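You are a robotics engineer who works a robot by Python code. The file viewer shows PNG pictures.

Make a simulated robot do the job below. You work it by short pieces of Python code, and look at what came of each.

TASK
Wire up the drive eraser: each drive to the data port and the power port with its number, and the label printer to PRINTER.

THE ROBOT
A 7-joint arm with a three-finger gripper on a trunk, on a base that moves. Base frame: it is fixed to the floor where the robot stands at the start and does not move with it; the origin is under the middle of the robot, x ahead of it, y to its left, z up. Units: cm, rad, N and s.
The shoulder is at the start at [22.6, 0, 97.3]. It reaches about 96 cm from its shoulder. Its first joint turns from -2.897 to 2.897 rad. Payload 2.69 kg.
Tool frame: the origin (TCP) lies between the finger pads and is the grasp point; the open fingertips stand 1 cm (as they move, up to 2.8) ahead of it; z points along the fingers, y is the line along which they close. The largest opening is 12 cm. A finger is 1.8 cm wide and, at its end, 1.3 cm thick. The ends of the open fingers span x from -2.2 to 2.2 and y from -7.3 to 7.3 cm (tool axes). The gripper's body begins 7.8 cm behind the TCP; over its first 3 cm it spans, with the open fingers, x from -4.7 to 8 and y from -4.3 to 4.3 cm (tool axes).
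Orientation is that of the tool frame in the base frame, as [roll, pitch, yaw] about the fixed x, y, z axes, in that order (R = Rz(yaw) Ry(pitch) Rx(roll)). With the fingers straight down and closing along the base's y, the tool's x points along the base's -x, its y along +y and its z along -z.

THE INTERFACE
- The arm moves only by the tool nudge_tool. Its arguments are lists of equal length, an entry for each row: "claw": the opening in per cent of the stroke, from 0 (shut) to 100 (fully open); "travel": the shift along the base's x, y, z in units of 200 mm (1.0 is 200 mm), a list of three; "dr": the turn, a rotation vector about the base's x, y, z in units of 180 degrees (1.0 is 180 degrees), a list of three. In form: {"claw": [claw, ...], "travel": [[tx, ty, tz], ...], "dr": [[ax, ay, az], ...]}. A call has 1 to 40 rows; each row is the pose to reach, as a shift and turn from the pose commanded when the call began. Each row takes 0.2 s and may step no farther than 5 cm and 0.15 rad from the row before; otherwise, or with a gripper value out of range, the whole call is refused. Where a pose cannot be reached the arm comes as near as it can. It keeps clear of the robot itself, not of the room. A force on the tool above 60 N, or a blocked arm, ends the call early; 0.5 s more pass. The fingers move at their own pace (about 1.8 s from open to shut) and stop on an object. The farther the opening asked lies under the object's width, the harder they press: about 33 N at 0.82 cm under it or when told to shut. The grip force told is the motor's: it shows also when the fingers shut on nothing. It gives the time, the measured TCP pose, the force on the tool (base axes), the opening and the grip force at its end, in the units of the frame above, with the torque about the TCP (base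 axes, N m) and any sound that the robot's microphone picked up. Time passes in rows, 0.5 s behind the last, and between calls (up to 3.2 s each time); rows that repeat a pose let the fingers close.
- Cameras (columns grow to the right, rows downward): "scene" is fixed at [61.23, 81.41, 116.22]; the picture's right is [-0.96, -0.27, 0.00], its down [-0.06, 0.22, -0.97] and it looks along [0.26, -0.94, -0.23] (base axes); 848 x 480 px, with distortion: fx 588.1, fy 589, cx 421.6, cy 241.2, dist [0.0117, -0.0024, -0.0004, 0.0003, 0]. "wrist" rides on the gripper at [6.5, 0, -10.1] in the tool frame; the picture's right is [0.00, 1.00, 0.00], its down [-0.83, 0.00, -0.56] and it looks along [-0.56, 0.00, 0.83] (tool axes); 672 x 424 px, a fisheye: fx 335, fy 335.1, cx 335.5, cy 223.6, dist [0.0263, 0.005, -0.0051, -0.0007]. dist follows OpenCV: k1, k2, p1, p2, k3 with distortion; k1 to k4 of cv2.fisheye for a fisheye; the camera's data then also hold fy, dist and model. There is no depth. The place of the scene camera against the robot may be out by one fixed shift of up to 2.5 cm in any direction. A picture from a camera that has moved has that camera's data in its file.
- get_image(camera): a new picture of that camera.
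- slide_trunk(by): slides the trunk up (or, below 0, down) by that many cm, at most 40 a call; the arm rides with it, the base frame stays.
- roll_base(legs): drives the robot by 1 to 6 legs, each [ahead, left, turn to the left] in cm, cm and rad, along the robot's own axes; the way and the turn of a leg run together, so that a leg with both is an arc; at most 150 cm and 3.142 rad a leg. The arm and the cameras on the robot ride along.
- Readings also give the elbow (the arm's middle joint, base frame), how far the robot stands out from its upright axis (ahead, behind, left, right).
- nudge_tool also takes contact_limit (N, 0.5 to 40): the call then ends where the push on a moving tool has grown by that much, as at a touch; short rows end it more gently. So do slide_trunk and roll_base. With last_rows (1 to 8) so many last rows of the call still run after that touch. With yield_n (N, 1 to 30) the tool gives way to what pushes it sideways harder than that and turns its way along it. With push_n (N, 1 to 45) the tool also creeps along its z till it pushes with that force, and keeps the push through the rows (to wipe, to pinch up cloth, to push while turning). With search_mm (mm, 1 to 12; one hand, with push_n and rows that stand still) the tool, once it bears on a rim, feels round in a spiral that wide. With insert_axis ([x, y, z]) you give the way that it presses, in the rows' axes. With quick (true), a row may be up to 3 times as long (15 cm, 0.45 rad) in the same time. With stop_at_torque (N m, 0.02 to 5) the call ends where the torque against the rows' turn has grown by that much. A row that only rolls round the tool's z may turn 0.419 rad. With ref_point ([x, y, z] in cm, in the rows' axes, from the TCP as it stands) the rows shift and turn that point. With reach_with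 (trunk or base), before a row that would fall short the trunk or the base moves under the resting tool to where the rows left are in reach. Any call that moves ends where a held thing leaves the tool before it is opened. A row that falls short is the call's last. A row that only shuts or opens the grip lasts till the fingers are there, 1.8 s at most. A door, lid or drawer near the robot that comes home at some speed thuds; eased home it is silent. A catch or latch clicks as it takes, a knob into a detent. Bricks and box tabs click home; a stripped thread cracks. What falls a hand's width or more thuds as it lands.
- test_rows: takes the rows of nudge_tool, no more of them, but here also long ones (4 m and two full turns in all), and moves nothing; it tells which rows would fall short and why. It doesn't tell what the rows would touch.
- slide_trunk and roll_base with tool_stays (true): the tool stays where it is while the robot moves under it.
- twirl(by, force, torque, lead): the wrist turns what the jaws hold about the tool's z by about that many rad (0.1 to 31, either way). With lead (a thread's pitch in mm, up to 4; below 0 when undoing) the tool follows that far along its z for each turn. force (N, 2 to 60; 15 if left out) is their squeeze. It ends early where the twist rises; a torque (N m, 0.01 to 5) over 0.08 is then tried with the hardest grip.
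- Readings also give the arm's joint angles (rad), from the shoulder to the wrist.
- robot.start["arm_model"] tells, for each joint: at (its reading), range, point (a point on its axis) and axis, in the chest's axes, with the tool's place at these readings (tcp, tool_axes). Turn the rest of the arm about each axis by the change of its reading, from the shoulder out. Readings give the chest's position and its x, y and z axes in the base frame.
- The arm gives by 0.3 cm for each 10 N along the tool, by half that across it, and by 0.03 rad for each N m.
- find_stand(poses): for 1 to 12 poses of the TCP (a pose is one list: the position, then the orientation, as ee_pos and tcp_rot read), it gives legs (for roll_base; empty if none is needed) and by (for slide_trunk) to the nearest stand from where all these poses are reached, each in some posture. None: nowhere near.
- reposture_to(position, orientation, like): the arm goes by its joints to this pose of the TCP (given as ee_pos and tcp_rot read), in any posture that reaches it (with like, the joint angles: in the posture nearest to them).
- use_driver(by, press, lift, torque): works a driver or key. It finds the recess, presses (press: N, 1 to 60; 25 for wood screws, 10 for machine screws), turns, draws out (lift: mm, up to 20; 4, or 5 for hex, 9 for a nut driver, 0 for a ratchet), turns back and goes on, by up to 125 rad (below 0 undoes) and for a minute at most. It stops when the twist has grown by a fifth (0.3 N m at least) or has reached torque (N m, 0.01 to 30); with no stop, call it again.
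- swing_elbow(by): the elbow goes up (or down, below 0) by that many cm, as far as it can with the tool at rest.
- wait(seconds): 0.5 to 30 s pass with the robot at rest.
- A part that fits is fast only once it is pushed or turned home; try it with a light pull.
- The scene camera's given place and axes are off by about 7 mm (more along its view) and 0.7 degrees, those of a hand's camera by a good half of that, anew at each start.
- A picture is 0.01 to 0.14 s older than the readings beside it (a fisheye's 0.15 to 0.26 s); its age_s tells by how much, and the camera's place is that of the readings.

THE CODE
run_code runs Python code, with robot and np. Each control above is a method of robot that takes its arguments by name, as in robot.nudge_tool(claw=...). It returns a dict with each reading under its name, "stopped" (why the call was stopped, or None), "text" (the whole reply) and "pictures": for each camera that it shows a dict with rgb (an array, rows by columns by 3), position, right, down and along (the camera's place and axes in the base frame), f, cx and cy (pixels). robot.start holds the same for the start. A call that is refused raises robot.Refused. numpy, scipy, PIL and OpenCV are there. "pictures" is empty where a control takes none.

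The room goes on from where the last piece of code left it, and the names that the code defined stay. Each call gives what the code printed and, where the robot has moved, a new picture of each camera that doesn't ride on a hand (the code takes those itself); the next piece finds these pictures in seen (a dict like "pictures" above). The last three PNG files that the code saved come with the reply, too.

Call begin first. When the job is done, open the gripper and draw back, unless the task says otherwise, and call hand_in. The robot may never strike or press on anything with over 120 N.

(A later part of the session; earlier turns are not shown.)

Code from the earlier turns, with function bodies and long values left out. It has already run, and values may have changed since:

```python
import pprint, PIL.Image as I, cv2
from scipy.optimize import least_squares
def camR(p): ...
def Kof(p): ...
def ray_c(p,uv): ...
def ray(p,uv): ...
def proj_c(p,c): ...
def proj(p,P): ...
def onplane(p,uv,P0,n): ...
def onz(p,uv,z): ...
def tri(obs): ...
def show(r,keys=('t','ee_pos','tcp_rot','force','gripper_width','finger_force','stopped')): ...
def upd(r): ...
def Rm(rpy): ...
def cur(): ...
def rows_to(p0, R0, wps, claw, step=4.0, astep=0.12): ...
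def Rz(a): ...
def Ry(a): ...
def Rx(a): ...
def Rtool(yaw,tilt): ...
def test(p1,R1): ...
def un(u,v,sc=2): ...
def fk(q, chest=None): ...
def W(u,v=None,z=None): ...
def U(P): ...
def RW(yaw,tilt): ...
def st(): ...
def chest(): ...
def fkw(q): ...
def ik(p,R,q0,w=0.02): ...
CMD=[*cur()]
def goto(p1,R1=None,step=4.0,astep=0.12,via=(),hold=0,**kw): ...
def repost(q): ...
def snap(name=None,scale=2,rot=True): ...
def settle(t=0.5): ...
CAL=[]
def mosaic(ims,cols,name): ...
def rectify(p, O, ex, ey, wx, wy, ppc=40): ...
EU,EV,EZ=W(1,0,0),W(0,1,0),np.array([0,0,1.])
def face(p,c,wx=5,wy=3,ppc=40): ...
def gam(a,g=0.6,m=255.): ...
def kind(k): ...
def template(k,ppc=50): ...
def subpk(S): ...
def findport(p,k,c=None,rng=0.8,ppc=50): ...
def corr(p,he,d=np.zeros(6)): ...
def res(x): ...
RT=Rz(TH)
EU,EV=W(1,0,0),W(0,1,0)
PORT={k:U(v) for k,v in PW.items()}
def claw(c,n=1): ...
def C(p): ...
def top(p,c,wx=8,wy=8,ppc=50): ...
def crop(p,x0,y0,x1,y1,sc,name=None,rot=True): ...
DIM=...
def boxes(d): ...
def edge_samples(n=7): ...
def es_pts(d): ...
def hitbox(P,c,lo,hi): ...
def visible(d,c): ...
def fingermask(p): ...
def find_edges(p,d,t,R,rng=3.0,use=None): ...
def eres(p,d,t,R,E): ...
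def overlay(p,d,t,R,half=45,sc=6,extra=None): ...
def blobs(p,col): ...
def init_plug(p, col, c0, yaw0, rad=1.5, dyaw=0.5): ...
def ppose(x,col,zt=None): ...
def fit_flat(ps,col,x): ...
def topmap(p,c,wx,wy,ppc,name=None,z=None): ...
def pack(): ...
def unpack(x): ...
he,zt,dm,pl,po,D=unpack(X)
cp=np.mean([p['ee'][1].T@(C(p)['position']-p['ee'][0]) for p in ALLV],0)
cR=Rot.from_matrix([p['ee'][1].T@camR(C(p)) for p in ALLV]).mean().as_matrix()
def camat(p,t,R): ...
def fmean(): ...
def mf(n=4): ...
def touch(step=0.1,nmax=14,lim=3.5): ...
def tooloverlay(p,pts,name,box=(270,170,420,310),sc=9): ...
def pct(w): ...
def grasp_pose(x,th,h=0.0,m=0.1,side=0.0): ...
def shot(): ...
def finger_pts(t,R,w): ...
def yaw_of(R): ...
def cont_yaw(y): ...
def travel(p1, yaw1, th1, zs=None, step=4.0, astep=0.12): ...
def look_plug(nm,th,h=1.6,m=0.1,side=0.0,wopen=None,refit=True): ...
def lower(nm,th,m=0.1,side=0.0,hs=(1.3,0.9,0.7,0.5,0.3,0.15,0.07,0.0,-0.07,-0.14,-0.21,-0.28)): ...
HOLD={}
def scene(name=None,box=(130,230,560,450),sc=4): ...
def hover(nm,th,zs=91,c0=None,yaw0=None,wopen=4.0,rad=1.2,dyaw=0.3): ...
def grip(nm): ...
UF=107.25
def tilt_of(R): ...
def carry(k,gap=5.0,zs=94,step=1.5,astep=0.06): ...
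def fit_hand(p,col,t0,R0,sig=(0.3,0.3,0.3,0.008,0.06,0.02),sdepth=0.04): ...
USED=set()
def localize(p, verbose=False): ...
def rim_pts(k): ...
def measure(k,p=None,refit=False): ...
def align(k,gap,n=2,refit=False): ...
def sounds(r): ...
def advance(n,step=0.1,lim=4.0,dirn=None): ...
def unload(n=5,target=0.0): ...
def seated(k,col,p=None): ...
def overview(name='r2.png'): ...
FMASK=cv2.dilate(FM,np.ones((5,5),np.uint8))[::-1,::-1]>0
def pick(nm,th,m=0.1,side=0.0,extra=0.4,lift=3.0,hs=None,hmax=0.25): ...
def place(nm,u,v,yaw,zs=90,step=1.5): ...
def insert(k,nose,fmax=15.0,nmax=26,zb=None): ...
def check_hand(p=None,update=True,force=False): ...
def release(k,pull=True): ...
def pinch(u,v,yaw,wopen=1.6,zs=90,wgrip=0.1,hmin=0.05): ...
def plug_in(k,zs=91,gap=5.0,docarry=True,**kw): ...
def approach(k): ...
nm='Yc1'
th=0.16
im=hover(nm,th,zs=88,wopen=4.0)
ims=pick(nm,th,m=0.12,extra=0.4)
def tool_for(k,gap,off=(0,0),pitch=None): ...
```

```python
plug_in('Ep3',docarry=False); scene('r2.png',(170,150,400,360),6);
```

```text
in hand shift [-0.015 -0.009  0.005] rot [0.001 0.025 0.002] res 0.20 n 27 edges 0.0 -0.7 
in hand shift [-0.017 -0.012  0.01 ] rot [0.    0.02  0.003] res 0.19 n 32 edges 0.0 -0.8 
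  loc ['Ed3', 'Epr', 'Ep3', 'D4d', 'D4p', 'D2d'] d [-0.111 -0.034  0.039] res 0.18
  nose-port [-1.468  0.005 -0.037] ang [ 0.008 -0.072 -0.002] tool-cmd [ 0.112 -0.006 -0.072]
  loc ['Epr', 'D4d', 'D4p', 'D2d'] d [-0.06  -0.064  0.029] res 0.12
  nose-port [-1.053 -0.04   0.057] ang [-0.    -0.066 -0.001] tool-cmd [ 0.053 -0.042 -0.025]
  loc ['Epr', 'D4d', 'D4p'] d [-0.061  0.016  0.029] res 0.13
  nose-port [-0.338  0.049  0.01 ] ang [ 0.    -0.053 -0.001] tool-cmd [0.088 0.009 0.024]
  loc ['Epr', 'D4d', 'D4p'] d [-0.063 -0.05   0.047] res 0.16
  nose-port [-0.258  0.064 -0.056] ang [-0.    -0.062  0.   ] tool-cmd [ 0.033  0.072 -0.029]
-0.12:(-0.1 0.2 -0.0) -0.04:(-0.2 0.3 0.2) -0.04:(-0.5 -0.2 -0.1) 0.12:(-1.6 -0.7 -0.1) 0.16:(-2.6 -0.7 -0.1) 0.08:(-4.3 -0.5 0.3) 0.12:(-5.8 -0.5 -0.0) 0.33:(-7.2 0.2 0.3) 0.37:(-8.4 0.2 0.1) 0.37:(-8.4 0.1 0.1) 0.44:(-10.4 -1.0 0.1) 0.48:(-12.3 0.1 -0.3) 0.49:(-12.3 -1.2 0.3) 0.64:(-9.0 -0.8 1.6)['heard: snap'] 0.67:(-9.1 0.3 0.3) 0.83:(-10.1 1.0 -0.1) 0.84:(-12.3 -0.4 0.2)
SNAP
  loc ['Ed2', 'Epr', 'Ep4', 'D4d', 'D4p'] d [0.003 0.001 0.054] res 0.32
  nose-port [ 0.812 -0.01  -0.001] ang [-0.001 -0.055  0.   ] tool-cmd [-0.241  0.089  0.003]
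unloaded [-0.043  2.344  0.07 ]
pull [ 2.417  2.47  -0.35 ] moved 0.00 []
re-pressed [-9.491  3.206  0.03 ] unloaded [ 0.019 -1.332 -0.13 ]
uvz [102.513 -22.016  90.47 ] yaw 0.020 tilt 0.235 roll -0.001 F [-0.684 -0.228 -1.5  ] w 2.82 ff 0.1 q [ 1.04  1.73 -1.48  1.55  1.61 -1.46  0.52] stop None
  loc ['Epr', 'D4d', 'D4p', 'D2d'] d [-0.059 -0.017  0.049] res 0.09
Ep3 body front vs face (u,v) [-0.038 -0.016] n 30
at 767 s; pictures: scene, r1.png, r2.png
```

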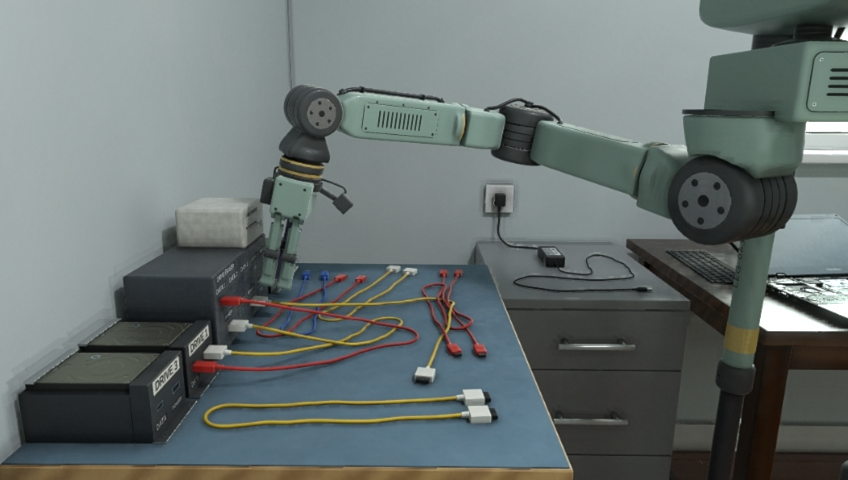

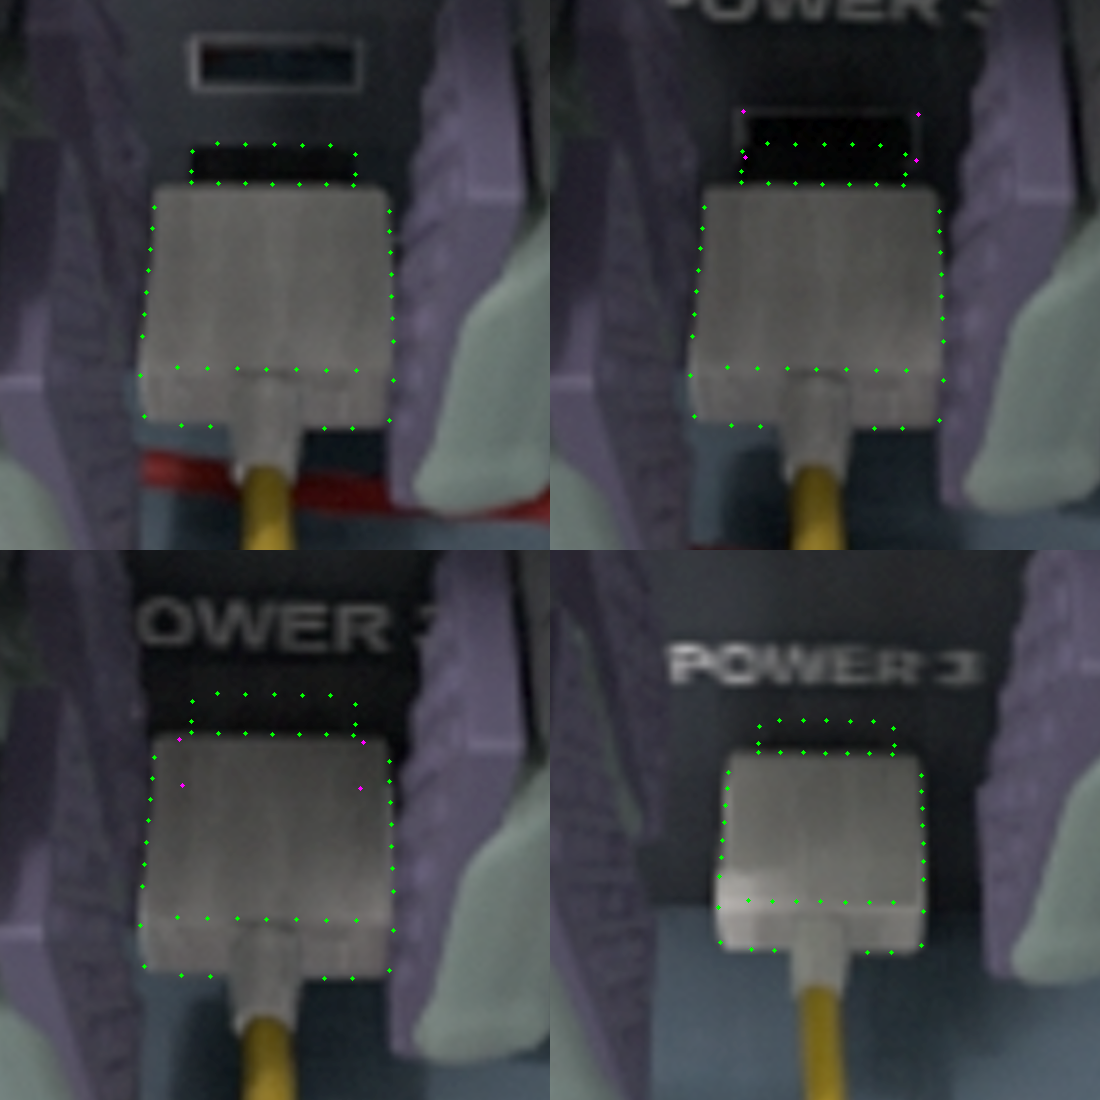

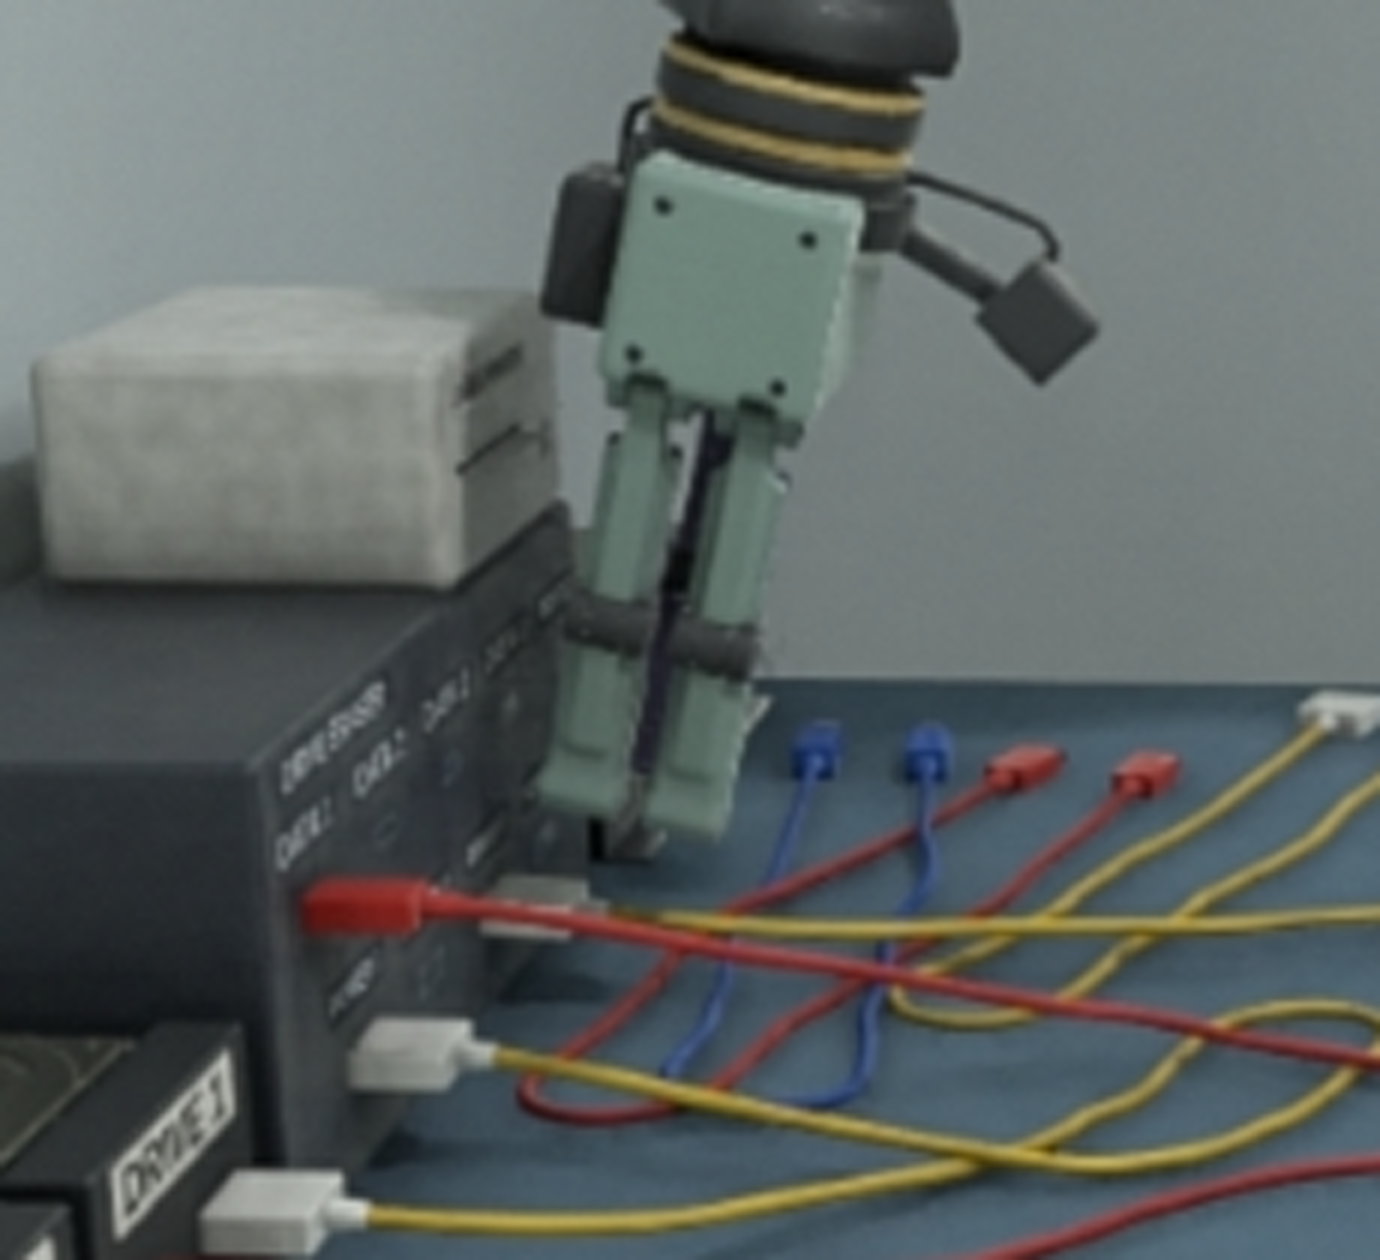

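```python
goto(CMD[0]+W(-4,0,2))
nm='Yc2'; th=0.07
im=hover(nm,th,zs=93,wopen=4.0); I.fromarray(im).save('r1.png')
ims=pick(nm,th,m=0.08,extra=0.4); mosaic(ims,2,'r2.png')
if HOLD:
    for (u,v,y) in [(85,-1,1.1),(89,1.5,0.85),(93,4,0.6)]:
        goto(W(u,v,88.5),RW(y,th),step=0.8,astep=0.06); f=mf(); print(f)
        if np.linalg.norm(f)>2: break
    check_hand()
```

```text
Yc2 guess [81.   -1.3   1.35] init [80.921 -0.71   1.37 ] 0.85 fit [80.87  -0.875  1.394] res 0.22 n 45
Yc2 was [80.87  -0.875  1.394] now [80.957 -0.759  1.387] res 0.21 n 45
uvz [80.435 -3.645 86.65 ] yaw 1.393 tilt 0.075 roll 0.007 F [ 0.052 -0.947  1.6  ] w 3.99 ff 0.1 q [ 1.04  1.65 -1.42  2.23  1.75 -1.57 -0.18] stop None
touch at h=-0.07 [-1.584 -0.106  2.43 ]
Yc2 was [80.957 -0.759  1.387] now [80.82  -0.879  1.392] res 0.31 n 45
uvz [80.531 -3.444 85.08 ] yaw 1.393 tilt 0.079 roll 0.005 F [0.202 0.359 4.3  ] w 2.19 ff 30.3 q [ 1.04  1.65 -1.46  2.24  1.72 -1.54 -0.18] stop None
gripped [80.808 -0.836  1.386] f [-0.218 -0.003  4.55 ] in tool [-2.419 -0.036  2.564] res 0.12 n 44
uvz [80.468 -3.447 88.16 ] yaw 1.394 tilt 0.077 roll 0.006 F [ 1.21  -0.123  0.   ] w 2.19 ff 30.2 q [ 1.03  1.68 -1.38  2.22  1.79 -1.58 -0.18] stop None
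in hand shift [ 0.032  0.002 -0.042] rot [-0.003  0.009 -0.002] res 0.10 n 41 edges 0.0 0.0 
[-0.257 -0.448 -0.28 ]
[-0.117 -0.694 -0.31 ]
[-0.082 -0.071 -0.36 ]
in hand shift [ 0.004  0.01  -0.008] rot [0.001 0.006 0.01 ] res 0.32 n 35 edges 0.3 -0.3
at 808 s; pictures: scene, r1.png, r2.png
```

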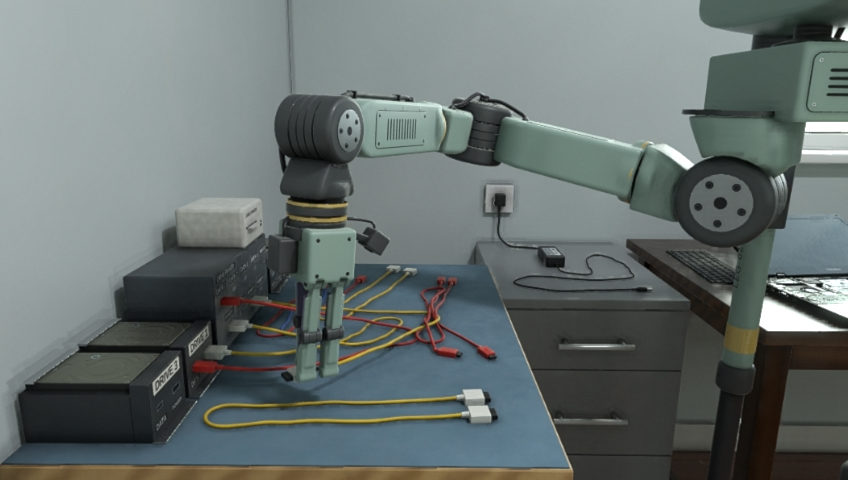

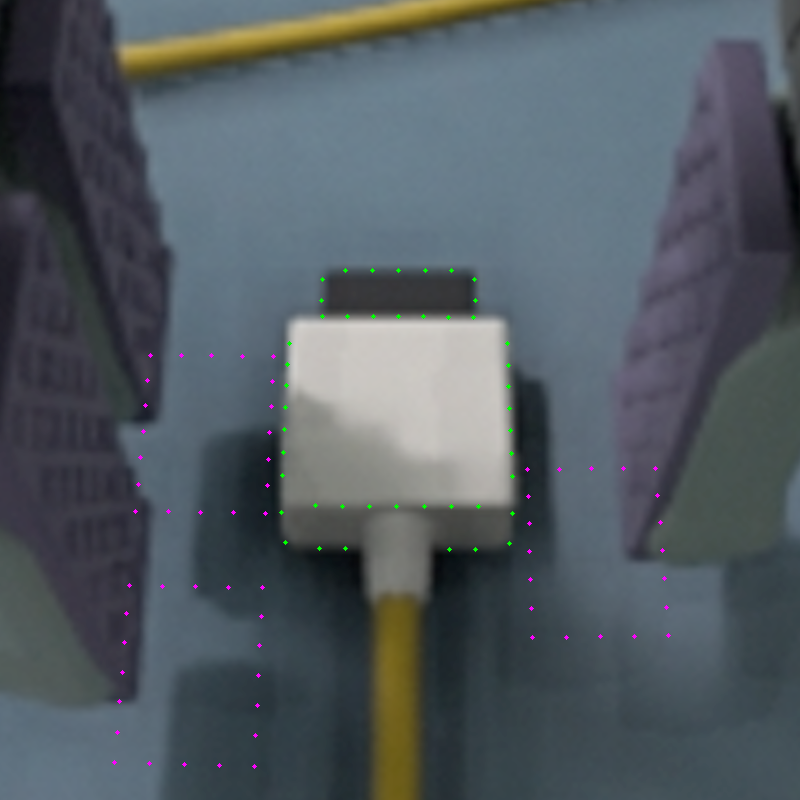

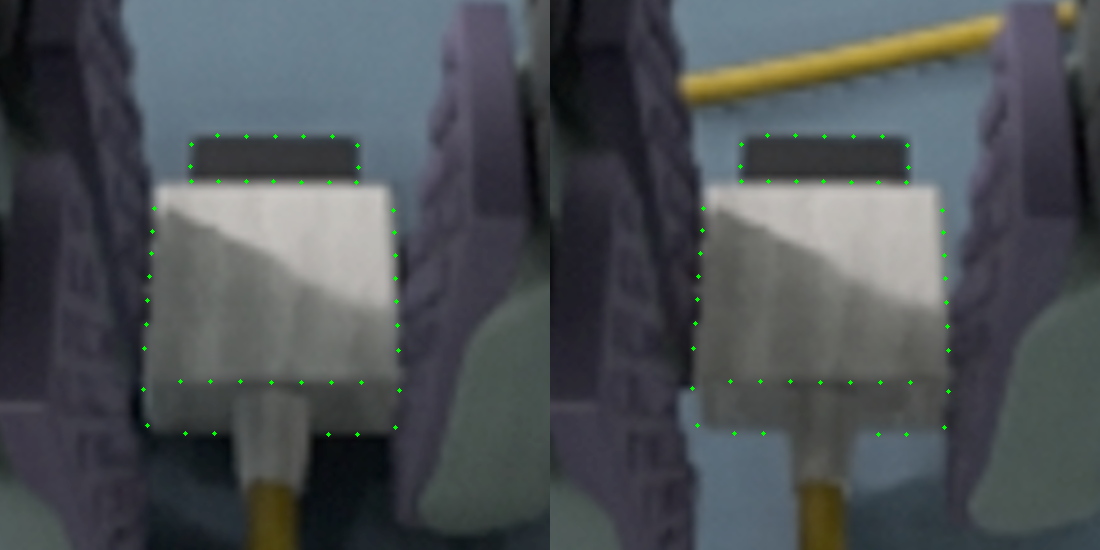

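```python
for (u,v,y) in [(96,5.5,0.35),(99,6.6,0.1),(101,6.6,0.0)]:
    goto(W(u,v,88.2),RW(y,th),step=0.7,astep=0.06); f=mf(); print(f)
    if np.linalg.norm(f)>2: break
I.fromarray(check_hand()).save('r1.png'); scene('r2.png');
```

```text
[-0.18  -0.355 -0.15 ]
[-0.482 -0.511 -0.45 ]
[-0.131 -0.441 -0.38 ]
in hand shift [ 0.076 -0.001  0.04 ] rot [ 0.001 -0.17   0.002] res 0.18 n 30 edges 0.4 -0.5
at 815 s; pictures: scene, r1.png, r2.png
```

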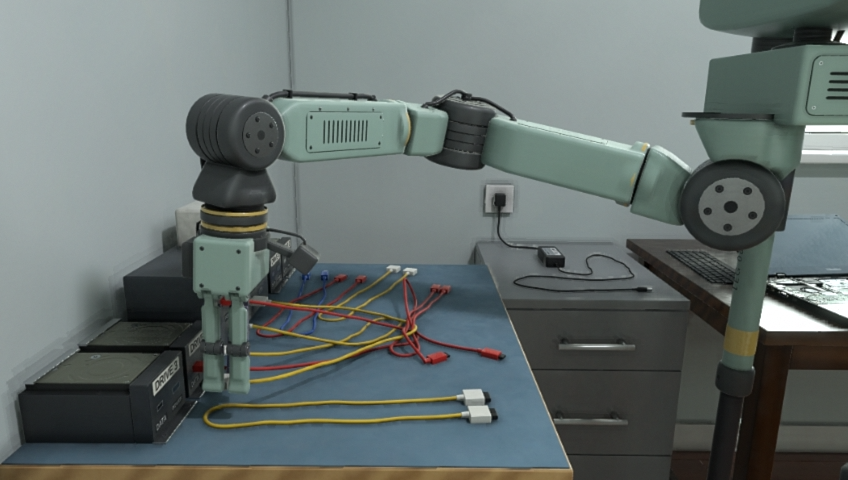

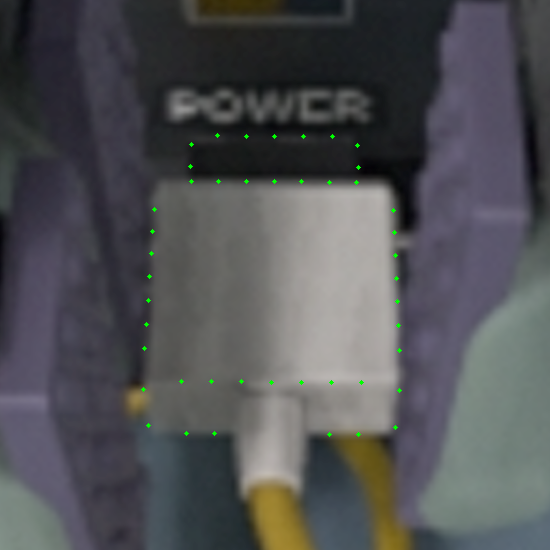

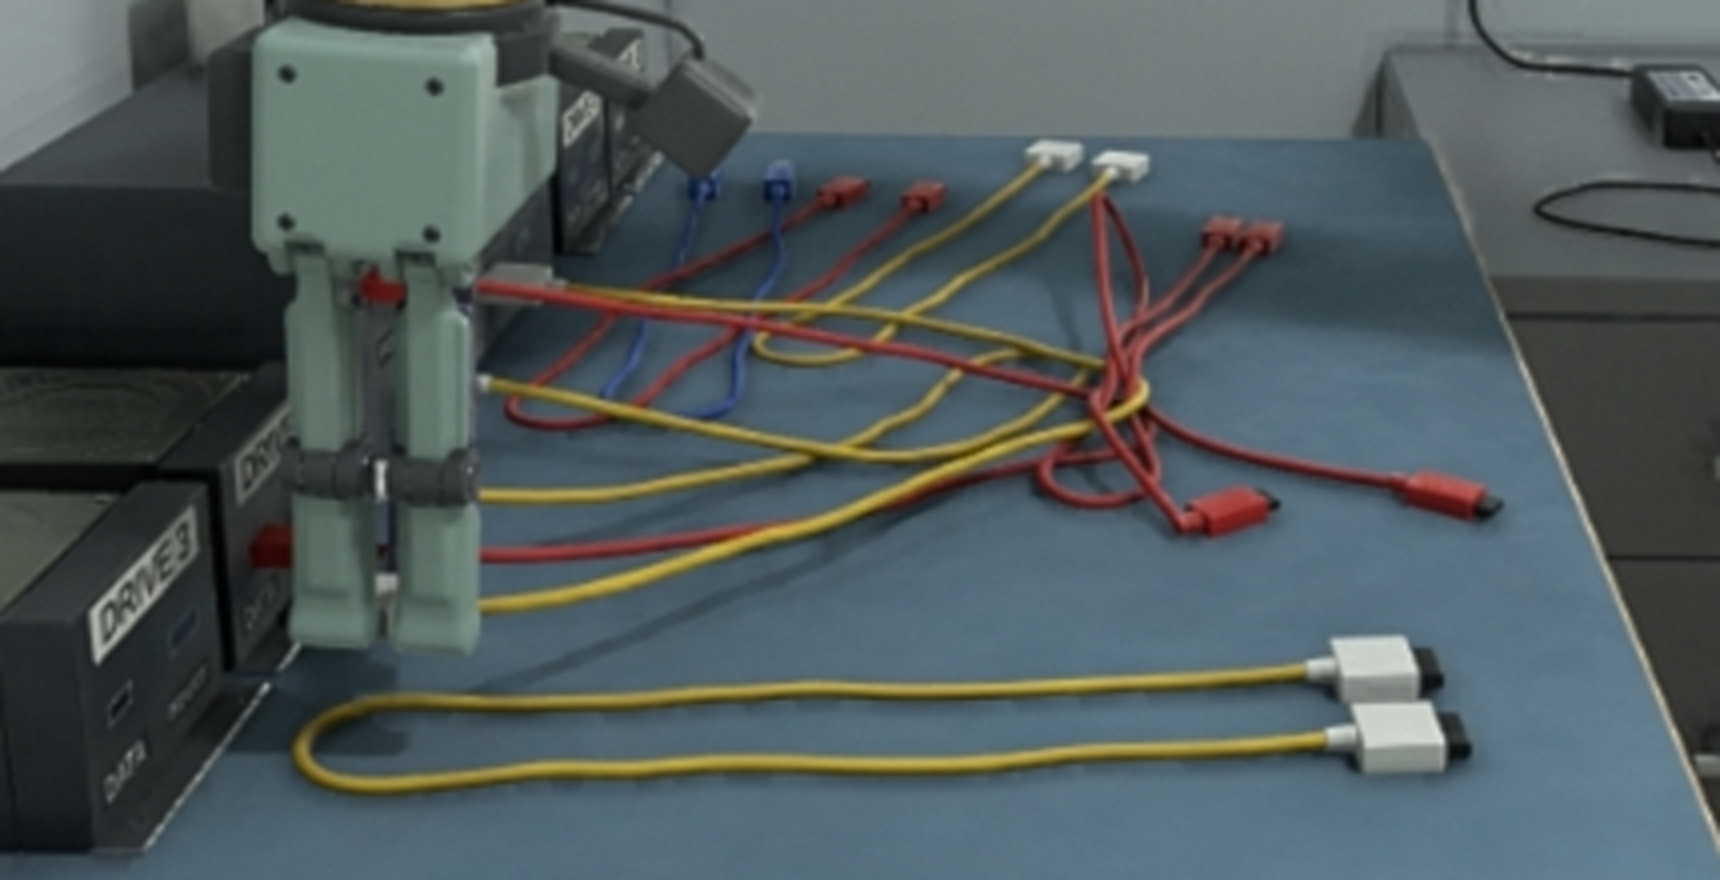

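```python
plug_in('D3p',docarry=False); OV=overview('r2.png')
```

```text
in hand shift [0.075 0.001 0.04 ] rot [ 0.001 -0.178 -0.001] res 0.23 n 29 edges 0.2 -0.6 
in hand shift [ 0.015 -0.012  0.04 ] rot [ 0.    -0.055  0.003] res 0.25 n 35 edges 0.4 -0.9 
  loc ['D3p'] d [-0.027  0.073 -0.007] res 0.02
  nose-port [-1.379 -0.048 -0.068] ang [ 0.009 -0.005  0.003] tool-cmd [ 0.209 -0.078 -0.085]
  loc [] d [0. 0. 0.] res -1.00
  nose-port [-1.02   0.042  0.138] ang [-0.002 -0.004  0.002] tool-cmd [ 0.178 -0.037  0.039]
  loc [] d [0. 0. 0.] res -1.00
  nose-port [-0.334 -0.011 -0.037] ang [-0.001  0.002 -0.007] tool-cmd [ 0.198 -0.021  0.008]
  loc [] d [0. 0. 0.] res -1.00
  nose-port [-0.176  0.04  -0.081] ang [0.    0.003 0.003] tool-cmd [ 0.23   0.009 -0.062]
-0.15:(-0.5 -0.0 -0.2) -0.08:(-0.6 -0.2 -0.1) 0.15:(-0.6 -0.2 -0.7) 0.25:(-1.7 -0.7 -0.4) 0.29:(-2.4 -0.6 1.7) 0.27:(-3.1 -0.4 0.1) 0.28:(-3.1 0.0 -1.6) 0.17:(-5.0 -0.5 -0.2) 0.23:(-7.2 -0.9 0.3) 0.36:(-7.6 0.2 0.0) 0.45:(-8.7 0.2 0.1) 0.49:(-10.3 -0.0 0.5) 0.53:(-10.1 0.3 -0.0) 0.54:(-12.2 -0.2 0.2) 0.67:(-9.1 0.2 -0.2) 0.95:(-9.0 -1.1 -0.3)['heard: snap'] 0.85:(-9.1 0.3 -1.6) 0.90:(-10.2 0.5 0.1) 0.91:(-14.0 -0.2 0.3)
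SNAP
  loc [] d [0. 0. 0.] res -1.00
  nose-port [ 0.955 -0.058 -0.018] ang [-0.001  0.017  0.004] tool-cmd [-0.126 -0.029  0.063]
unloaded [-0.151  1.306 -0.01 ]
pull [ 2.811  0.839 -2.1  ] moved 0.00 []
re-pressed [-5.841 -1.078 -0.21 ] unloaded [-0.602  2.425 -0.9  ]
uvz [102.7     6.701  90.64 ] yaw 0.013 tilt 0.077 roll 0.007 F [-0.527 -0.789  1.2  ] w 2.8 ff 0.0 q [ 0.43  1.8  -1.57  1.33  1.74 -1.57  0.9 ] stop None
  loc ['Ed2'] d [-0.033 -0.032 -0.001] res 0.02
D3p body front vs face (u,v) [-0.029 -0.032] n 34
at 880 s; pictures: scene, r1.png, r2.png
```

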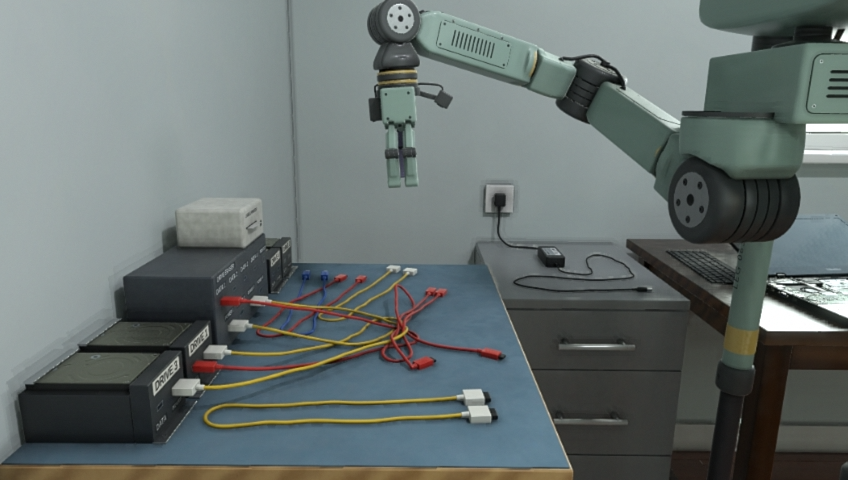

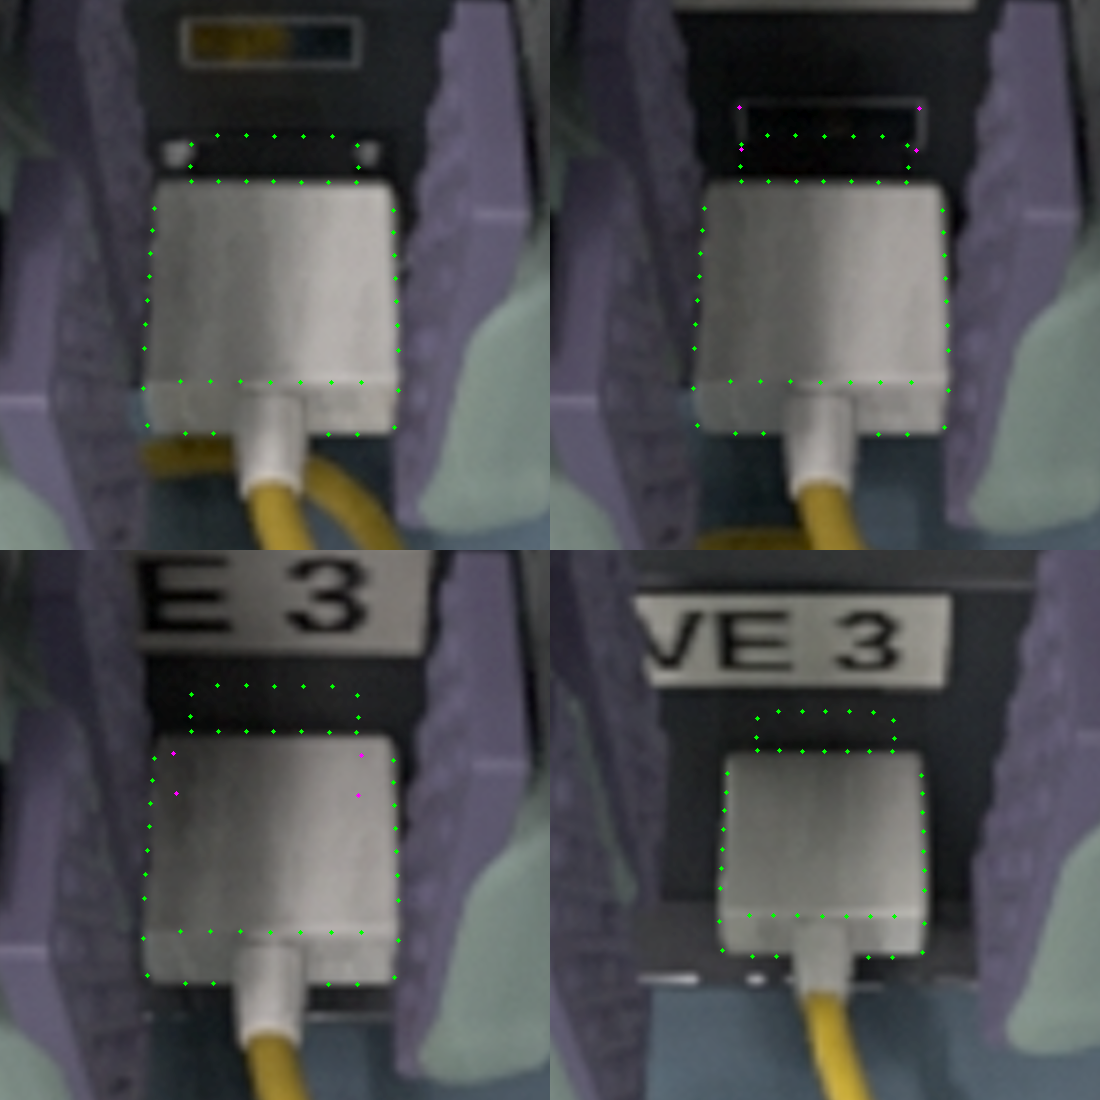

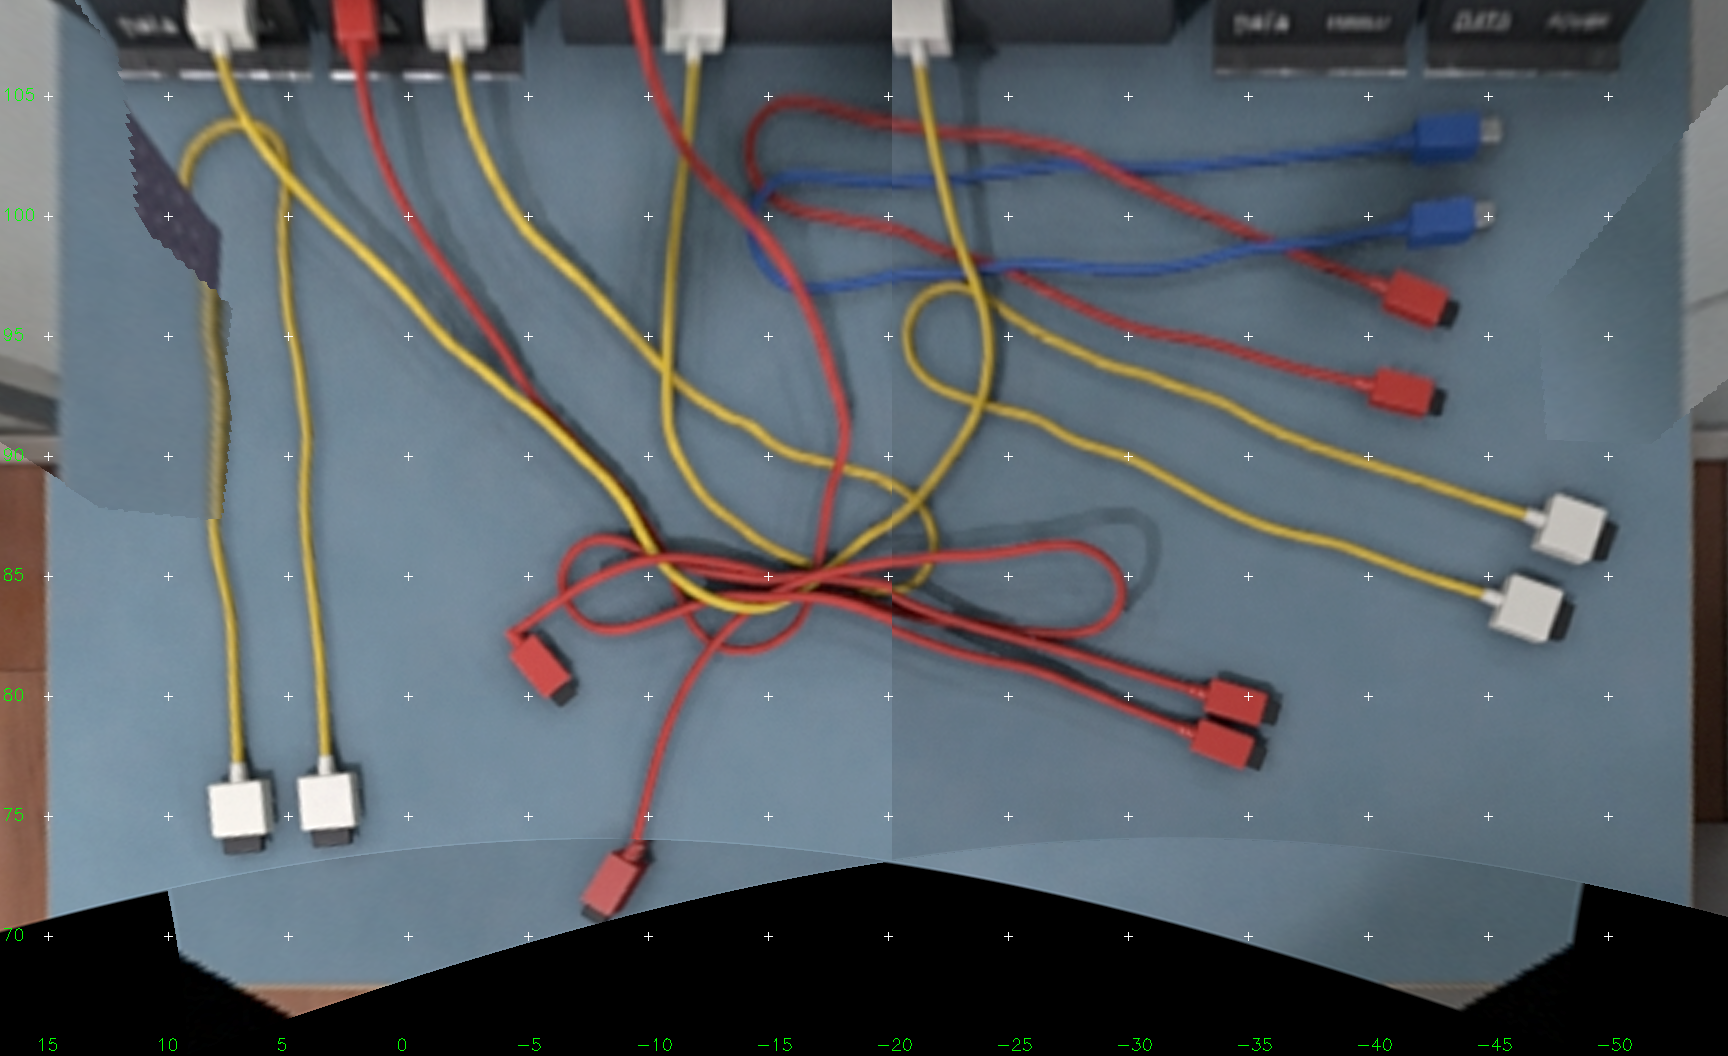

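```python
CALR=[corr(p,he,D[i]) for i,p in enumerate(CAL)]
PATCH={}
def mkpatch(name,c,wx=1.3,wy=1.2,ppc=40):
    best=None
    for q in CALR:
        uv=proj(q,W(c)+np.array([a*EV*(wx/2+.3)+b*EZ*(wy/2+.3) for a in(-1,1) for b in (-1,1)]))
        if uv.min()<5 or uv[:,0].max()>665 or uv[:,1].max()>418 or FMASK[uv[:,1].astype(int),uv[:,0].astype(int)].any(): continue
        ar=abs(np.cross(uv[1]-uv[0],uv[2]-uv[0]))
        if best is None or ar>best[0]: best=(ar,q)
    if best: PATCH[name]=(np.array(c),face(best[1],np.array(c),wx,wy,ppc).astype(np.float32).mean(2))
import warnings; warnings.filterwarnings('ignore')
def cross2(a,b): return a[0]*b[1]-a[1]*b[0]
def mkpatch(name,c,wx=1.3,wy=1.2,ppc=40):
    best=None
    for q in CALR:
        uv=proj(q,W(c)+np.array([a*EV*(wx/2+.3)+b*EZ*(wy/2+.3) for a in(-1,1) for b in (-1,1)]))
        if uv.min()<5 or uv[:,0].max()>665 or uv[:,1].max()>418 or FMASK[uv[:,1].astype(int),uv[:,0].astype(int)].any(): continue
        ar=abs(cross2(uv[1]-uv[0],uv[2]-uv[0]))
        if best is None or ar>best[0]: best=(ar,q)
    if best: PATCH[name]=(np.array(c),face(best[1],np.array(c),wx,wy,ppc).astype(np.float32).mean(2))
for k in PORT:
    if k=='Pr': continue
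    mkpatch('t'+k,PORT[k]+[0,0,1.65 if k[0]=='E' else 1.95])
mkpatch('tP1',np.array([UF,-26.6,98.1])); mkpatch('tP2',np.array([UF,-22.2,98.1]))
mosaic([np.repeat(cv2.resize(gam(v[1]),None,fx=3,fy=3)[...,None],3,2) for v in PATCH.values()],10,'r3.png')
def localize(p,verbose=False):
    w=p['world']; obs=[]
    def inview(c):
        uv=proj(w,W(c))[0]
        return (15<uv[0]<657 and 15<uv[1]<372) and np.linalg.norm(W(c)-w['position'])<30
    for k in PORT:
        if k in USED or not inview(PORT[k]): continue
        c2,uv,v=findport(w,k,rng=0.45)
        if v>0.72: obs.append((k,PORT[k],uv,0.2))
    for k,(c,T) in PATCH.items():
        if not inview(c) or np.linalg.norm(W(c)-w['position'])>22: continue
        im=face(w,c,1.3+0.7,1.2+0.7,40).astype(np.float32).mean(2)
        S=cv2.matchTemplate(im,T,cv2.TM_CCOEFF_NORMED); x,y,v=subpk(S)
        dx=(x+(T.shape[1]-im.shape[1])/2)/40; dy=(y+(T.shape[0]-im.shape[0])/2)/40
        if v>0.85 and max(abs(dx),abs(dy))<0.33: obs.append((k,c,proj(w,W(c+[0,-dx,-dy]))[0],0.35))
    def f(d):
        q=corr(w,np.zeros(6),d)
        return np.r_[np.ravel([(proj(q,W(c))[0]-uv)/sg for k,c,uv,sg in obs]),d[:3]/0.08,d[3:]/0.0018]
    r=least_squares(f,np.zeros(6),loss='soft_l1',f_scale=1.5,x_scale=[.1,.1,.1,.002,.002,.002]); q=corr(w,np.zeros(6),r.x)
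    R=camR(q)@cR.T; t=q['position']-R@cp
    if verbose: print('  loc',' '.join(o[0] for o in obs),'d',r.x[:3],'res %.1f'%(np.abs(r.fun[:2*len(obs)]).max() if obs else -1))
    return q,t,R,[o[0] for o in obs]
nm='Ya2'; th=0.09
travel(W(80,2,95),2.0,th,zs=95)
im=hover(nm,th,zs=93,wopen=4.0); I.fromarray(im).save('r1.png')
ims=pick(nm,th,m=0.08,extra=0.3); mosaic(ims,2,'r2.png')
```

```text
Ya2 guess [74.287  3.286  3.224] init [74.098  3.45   3.244] 0.96 fit [74.247  3.472  3.229] res 0.12 n 43
Ya2 was [74.247  3.472  3.229] now [74.155  3.466  3.222] res 0.22 n 42
uvz [77.077  3.451 86.81 ] yaw -3.058 tilt 0.095 roll 0.007 F [-0.105 -0.386  0.1  ] w 3.92 ff 0.1 q [ 0.78  1.7  -1.43  2.2   1.85 -1.64 -1.78] stop None
touch at h=-0.14 [-0.143  0.122  2.42 ]
Ya2 was [74.155  3.466  3.222] now [73.965  3.387  3.237] res 0.20 n 38
uvz [76.859  3.563 84.93 ] yaw -3.050 tilt 0.100 roll 0.009 F [ 1.114 -0.097  2.6  ] w 2.19 ff 30.3 q [ 0.78  1.68 -1.47  2.21  1.82 -1.61 -1.79] stop None
gripped [73.962  3.406  3.217] f [ 0.093 -0.419  2.42 ] in tool [-2.375 -0.066  2.644] res 0.27 n 35
uvz [76.833  3.507 87.79 ] yaw -3.050 tilt 0.100 roll 0.007 F [-0.526  0.351 -0.6  ] w 2.19 ff 31.1 q [ 0.78  1.71 -1.41  2.19  1.87 -1.65 -1.79] stop None
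in hand shift [ 0.004 -0.002 -0.007] rot [-0.     0.016 -0.   ] res 0.26 n 32 edges 0.0 0.0
at 914 s; pictures: scene, r3.png, r1.png, r2.png
```

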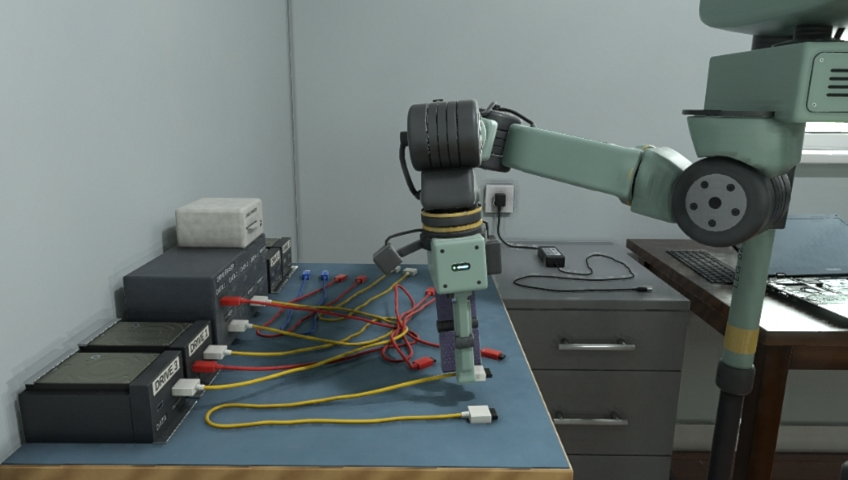

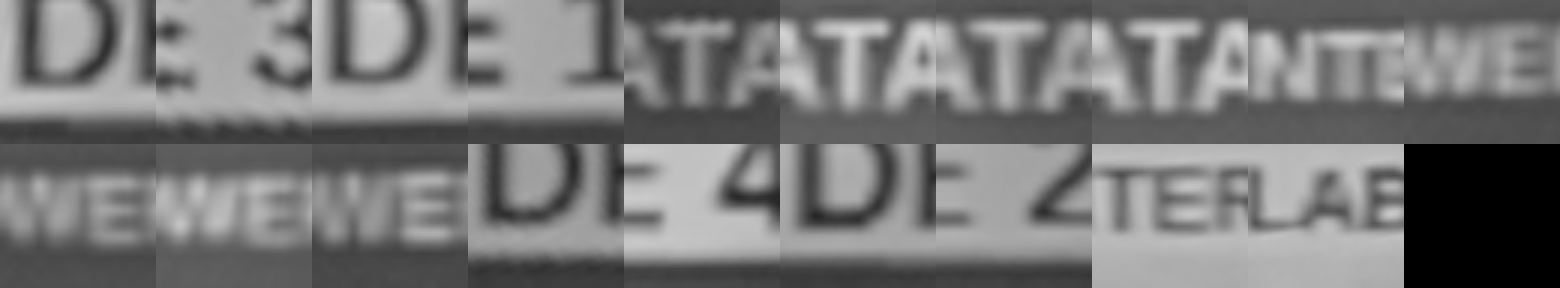

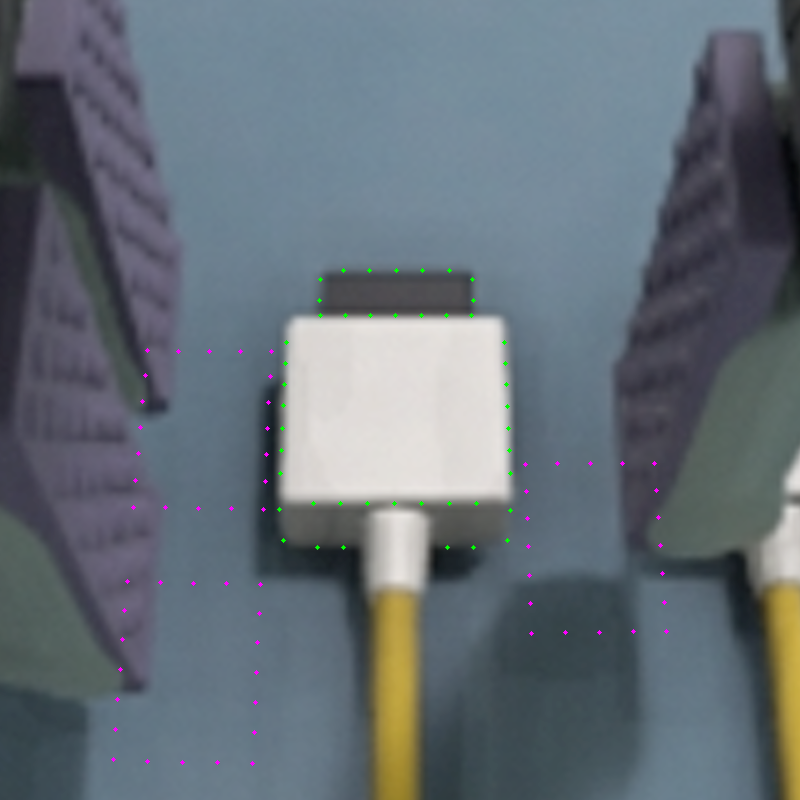

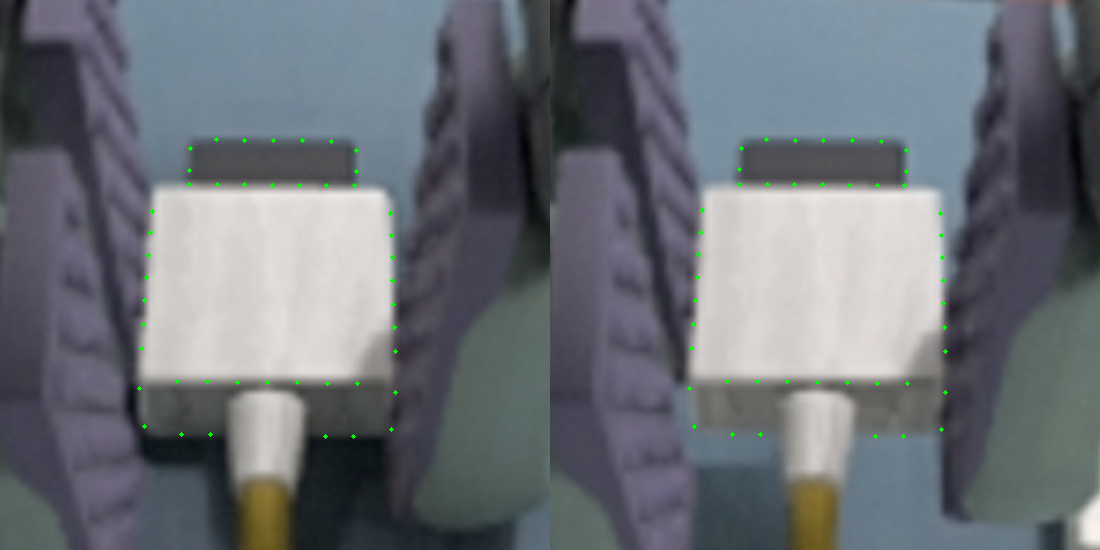

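```python
def carry(k,gap=5.0,zs=94,step=1.5,astep=0.06,dv=0.0):
    p1,R1=tool_for(k,gap,(dv,0))
    ok=travel(np.r_[p1[:2],max(zs,p1[2])],yaw_of(R1),tilt_of(R1),zs=zs,step=step,astep=astep)
    st(); print('F',mf())
    if ok:
        goto(p1,R1,step=0.8)
        if dv: goto(*tool_for(k,gap),step=0.5)
    st()
carry('Ep2',gap=4.0,zs=96,dv=-1.5); I.fromarray(check_hand()).save('r1.png'); print(mf()); snap('r2.png'); scene('r3.png');
```

```text
uvz [ 99.842 -18.435  95.9  ] yaw 0.019 tilt 0.107 roll 0.006 F [-0.271  0.904 -0.7  ] w 2.19 ff 30.9 q [ 0.97  1.9  -1.5   1.5   1.84 -1.56  0.55] stop None
F [-0.107  0.216 -0.63 ]
uvz [ 99.968 -16.759  87.38 ] yaw 0.019 tilt 0.106 roll 0.013 F [-0.64  -0.447 -0.6  ] w 2.19 ff 30.8 q [ 0.96  1.8  -1.6   1.58  1.75 -1.44  0.61] stop None
in hand shift [-0.053  0.017  0.024] rot [-0.002  0.029  0.006] res 0.25 n 34 edges 0.7 -0.8 
[-0.308  0.012  0.   ]
at 935 s; pictures: scene, r1.png, r2.png, r3.png
```

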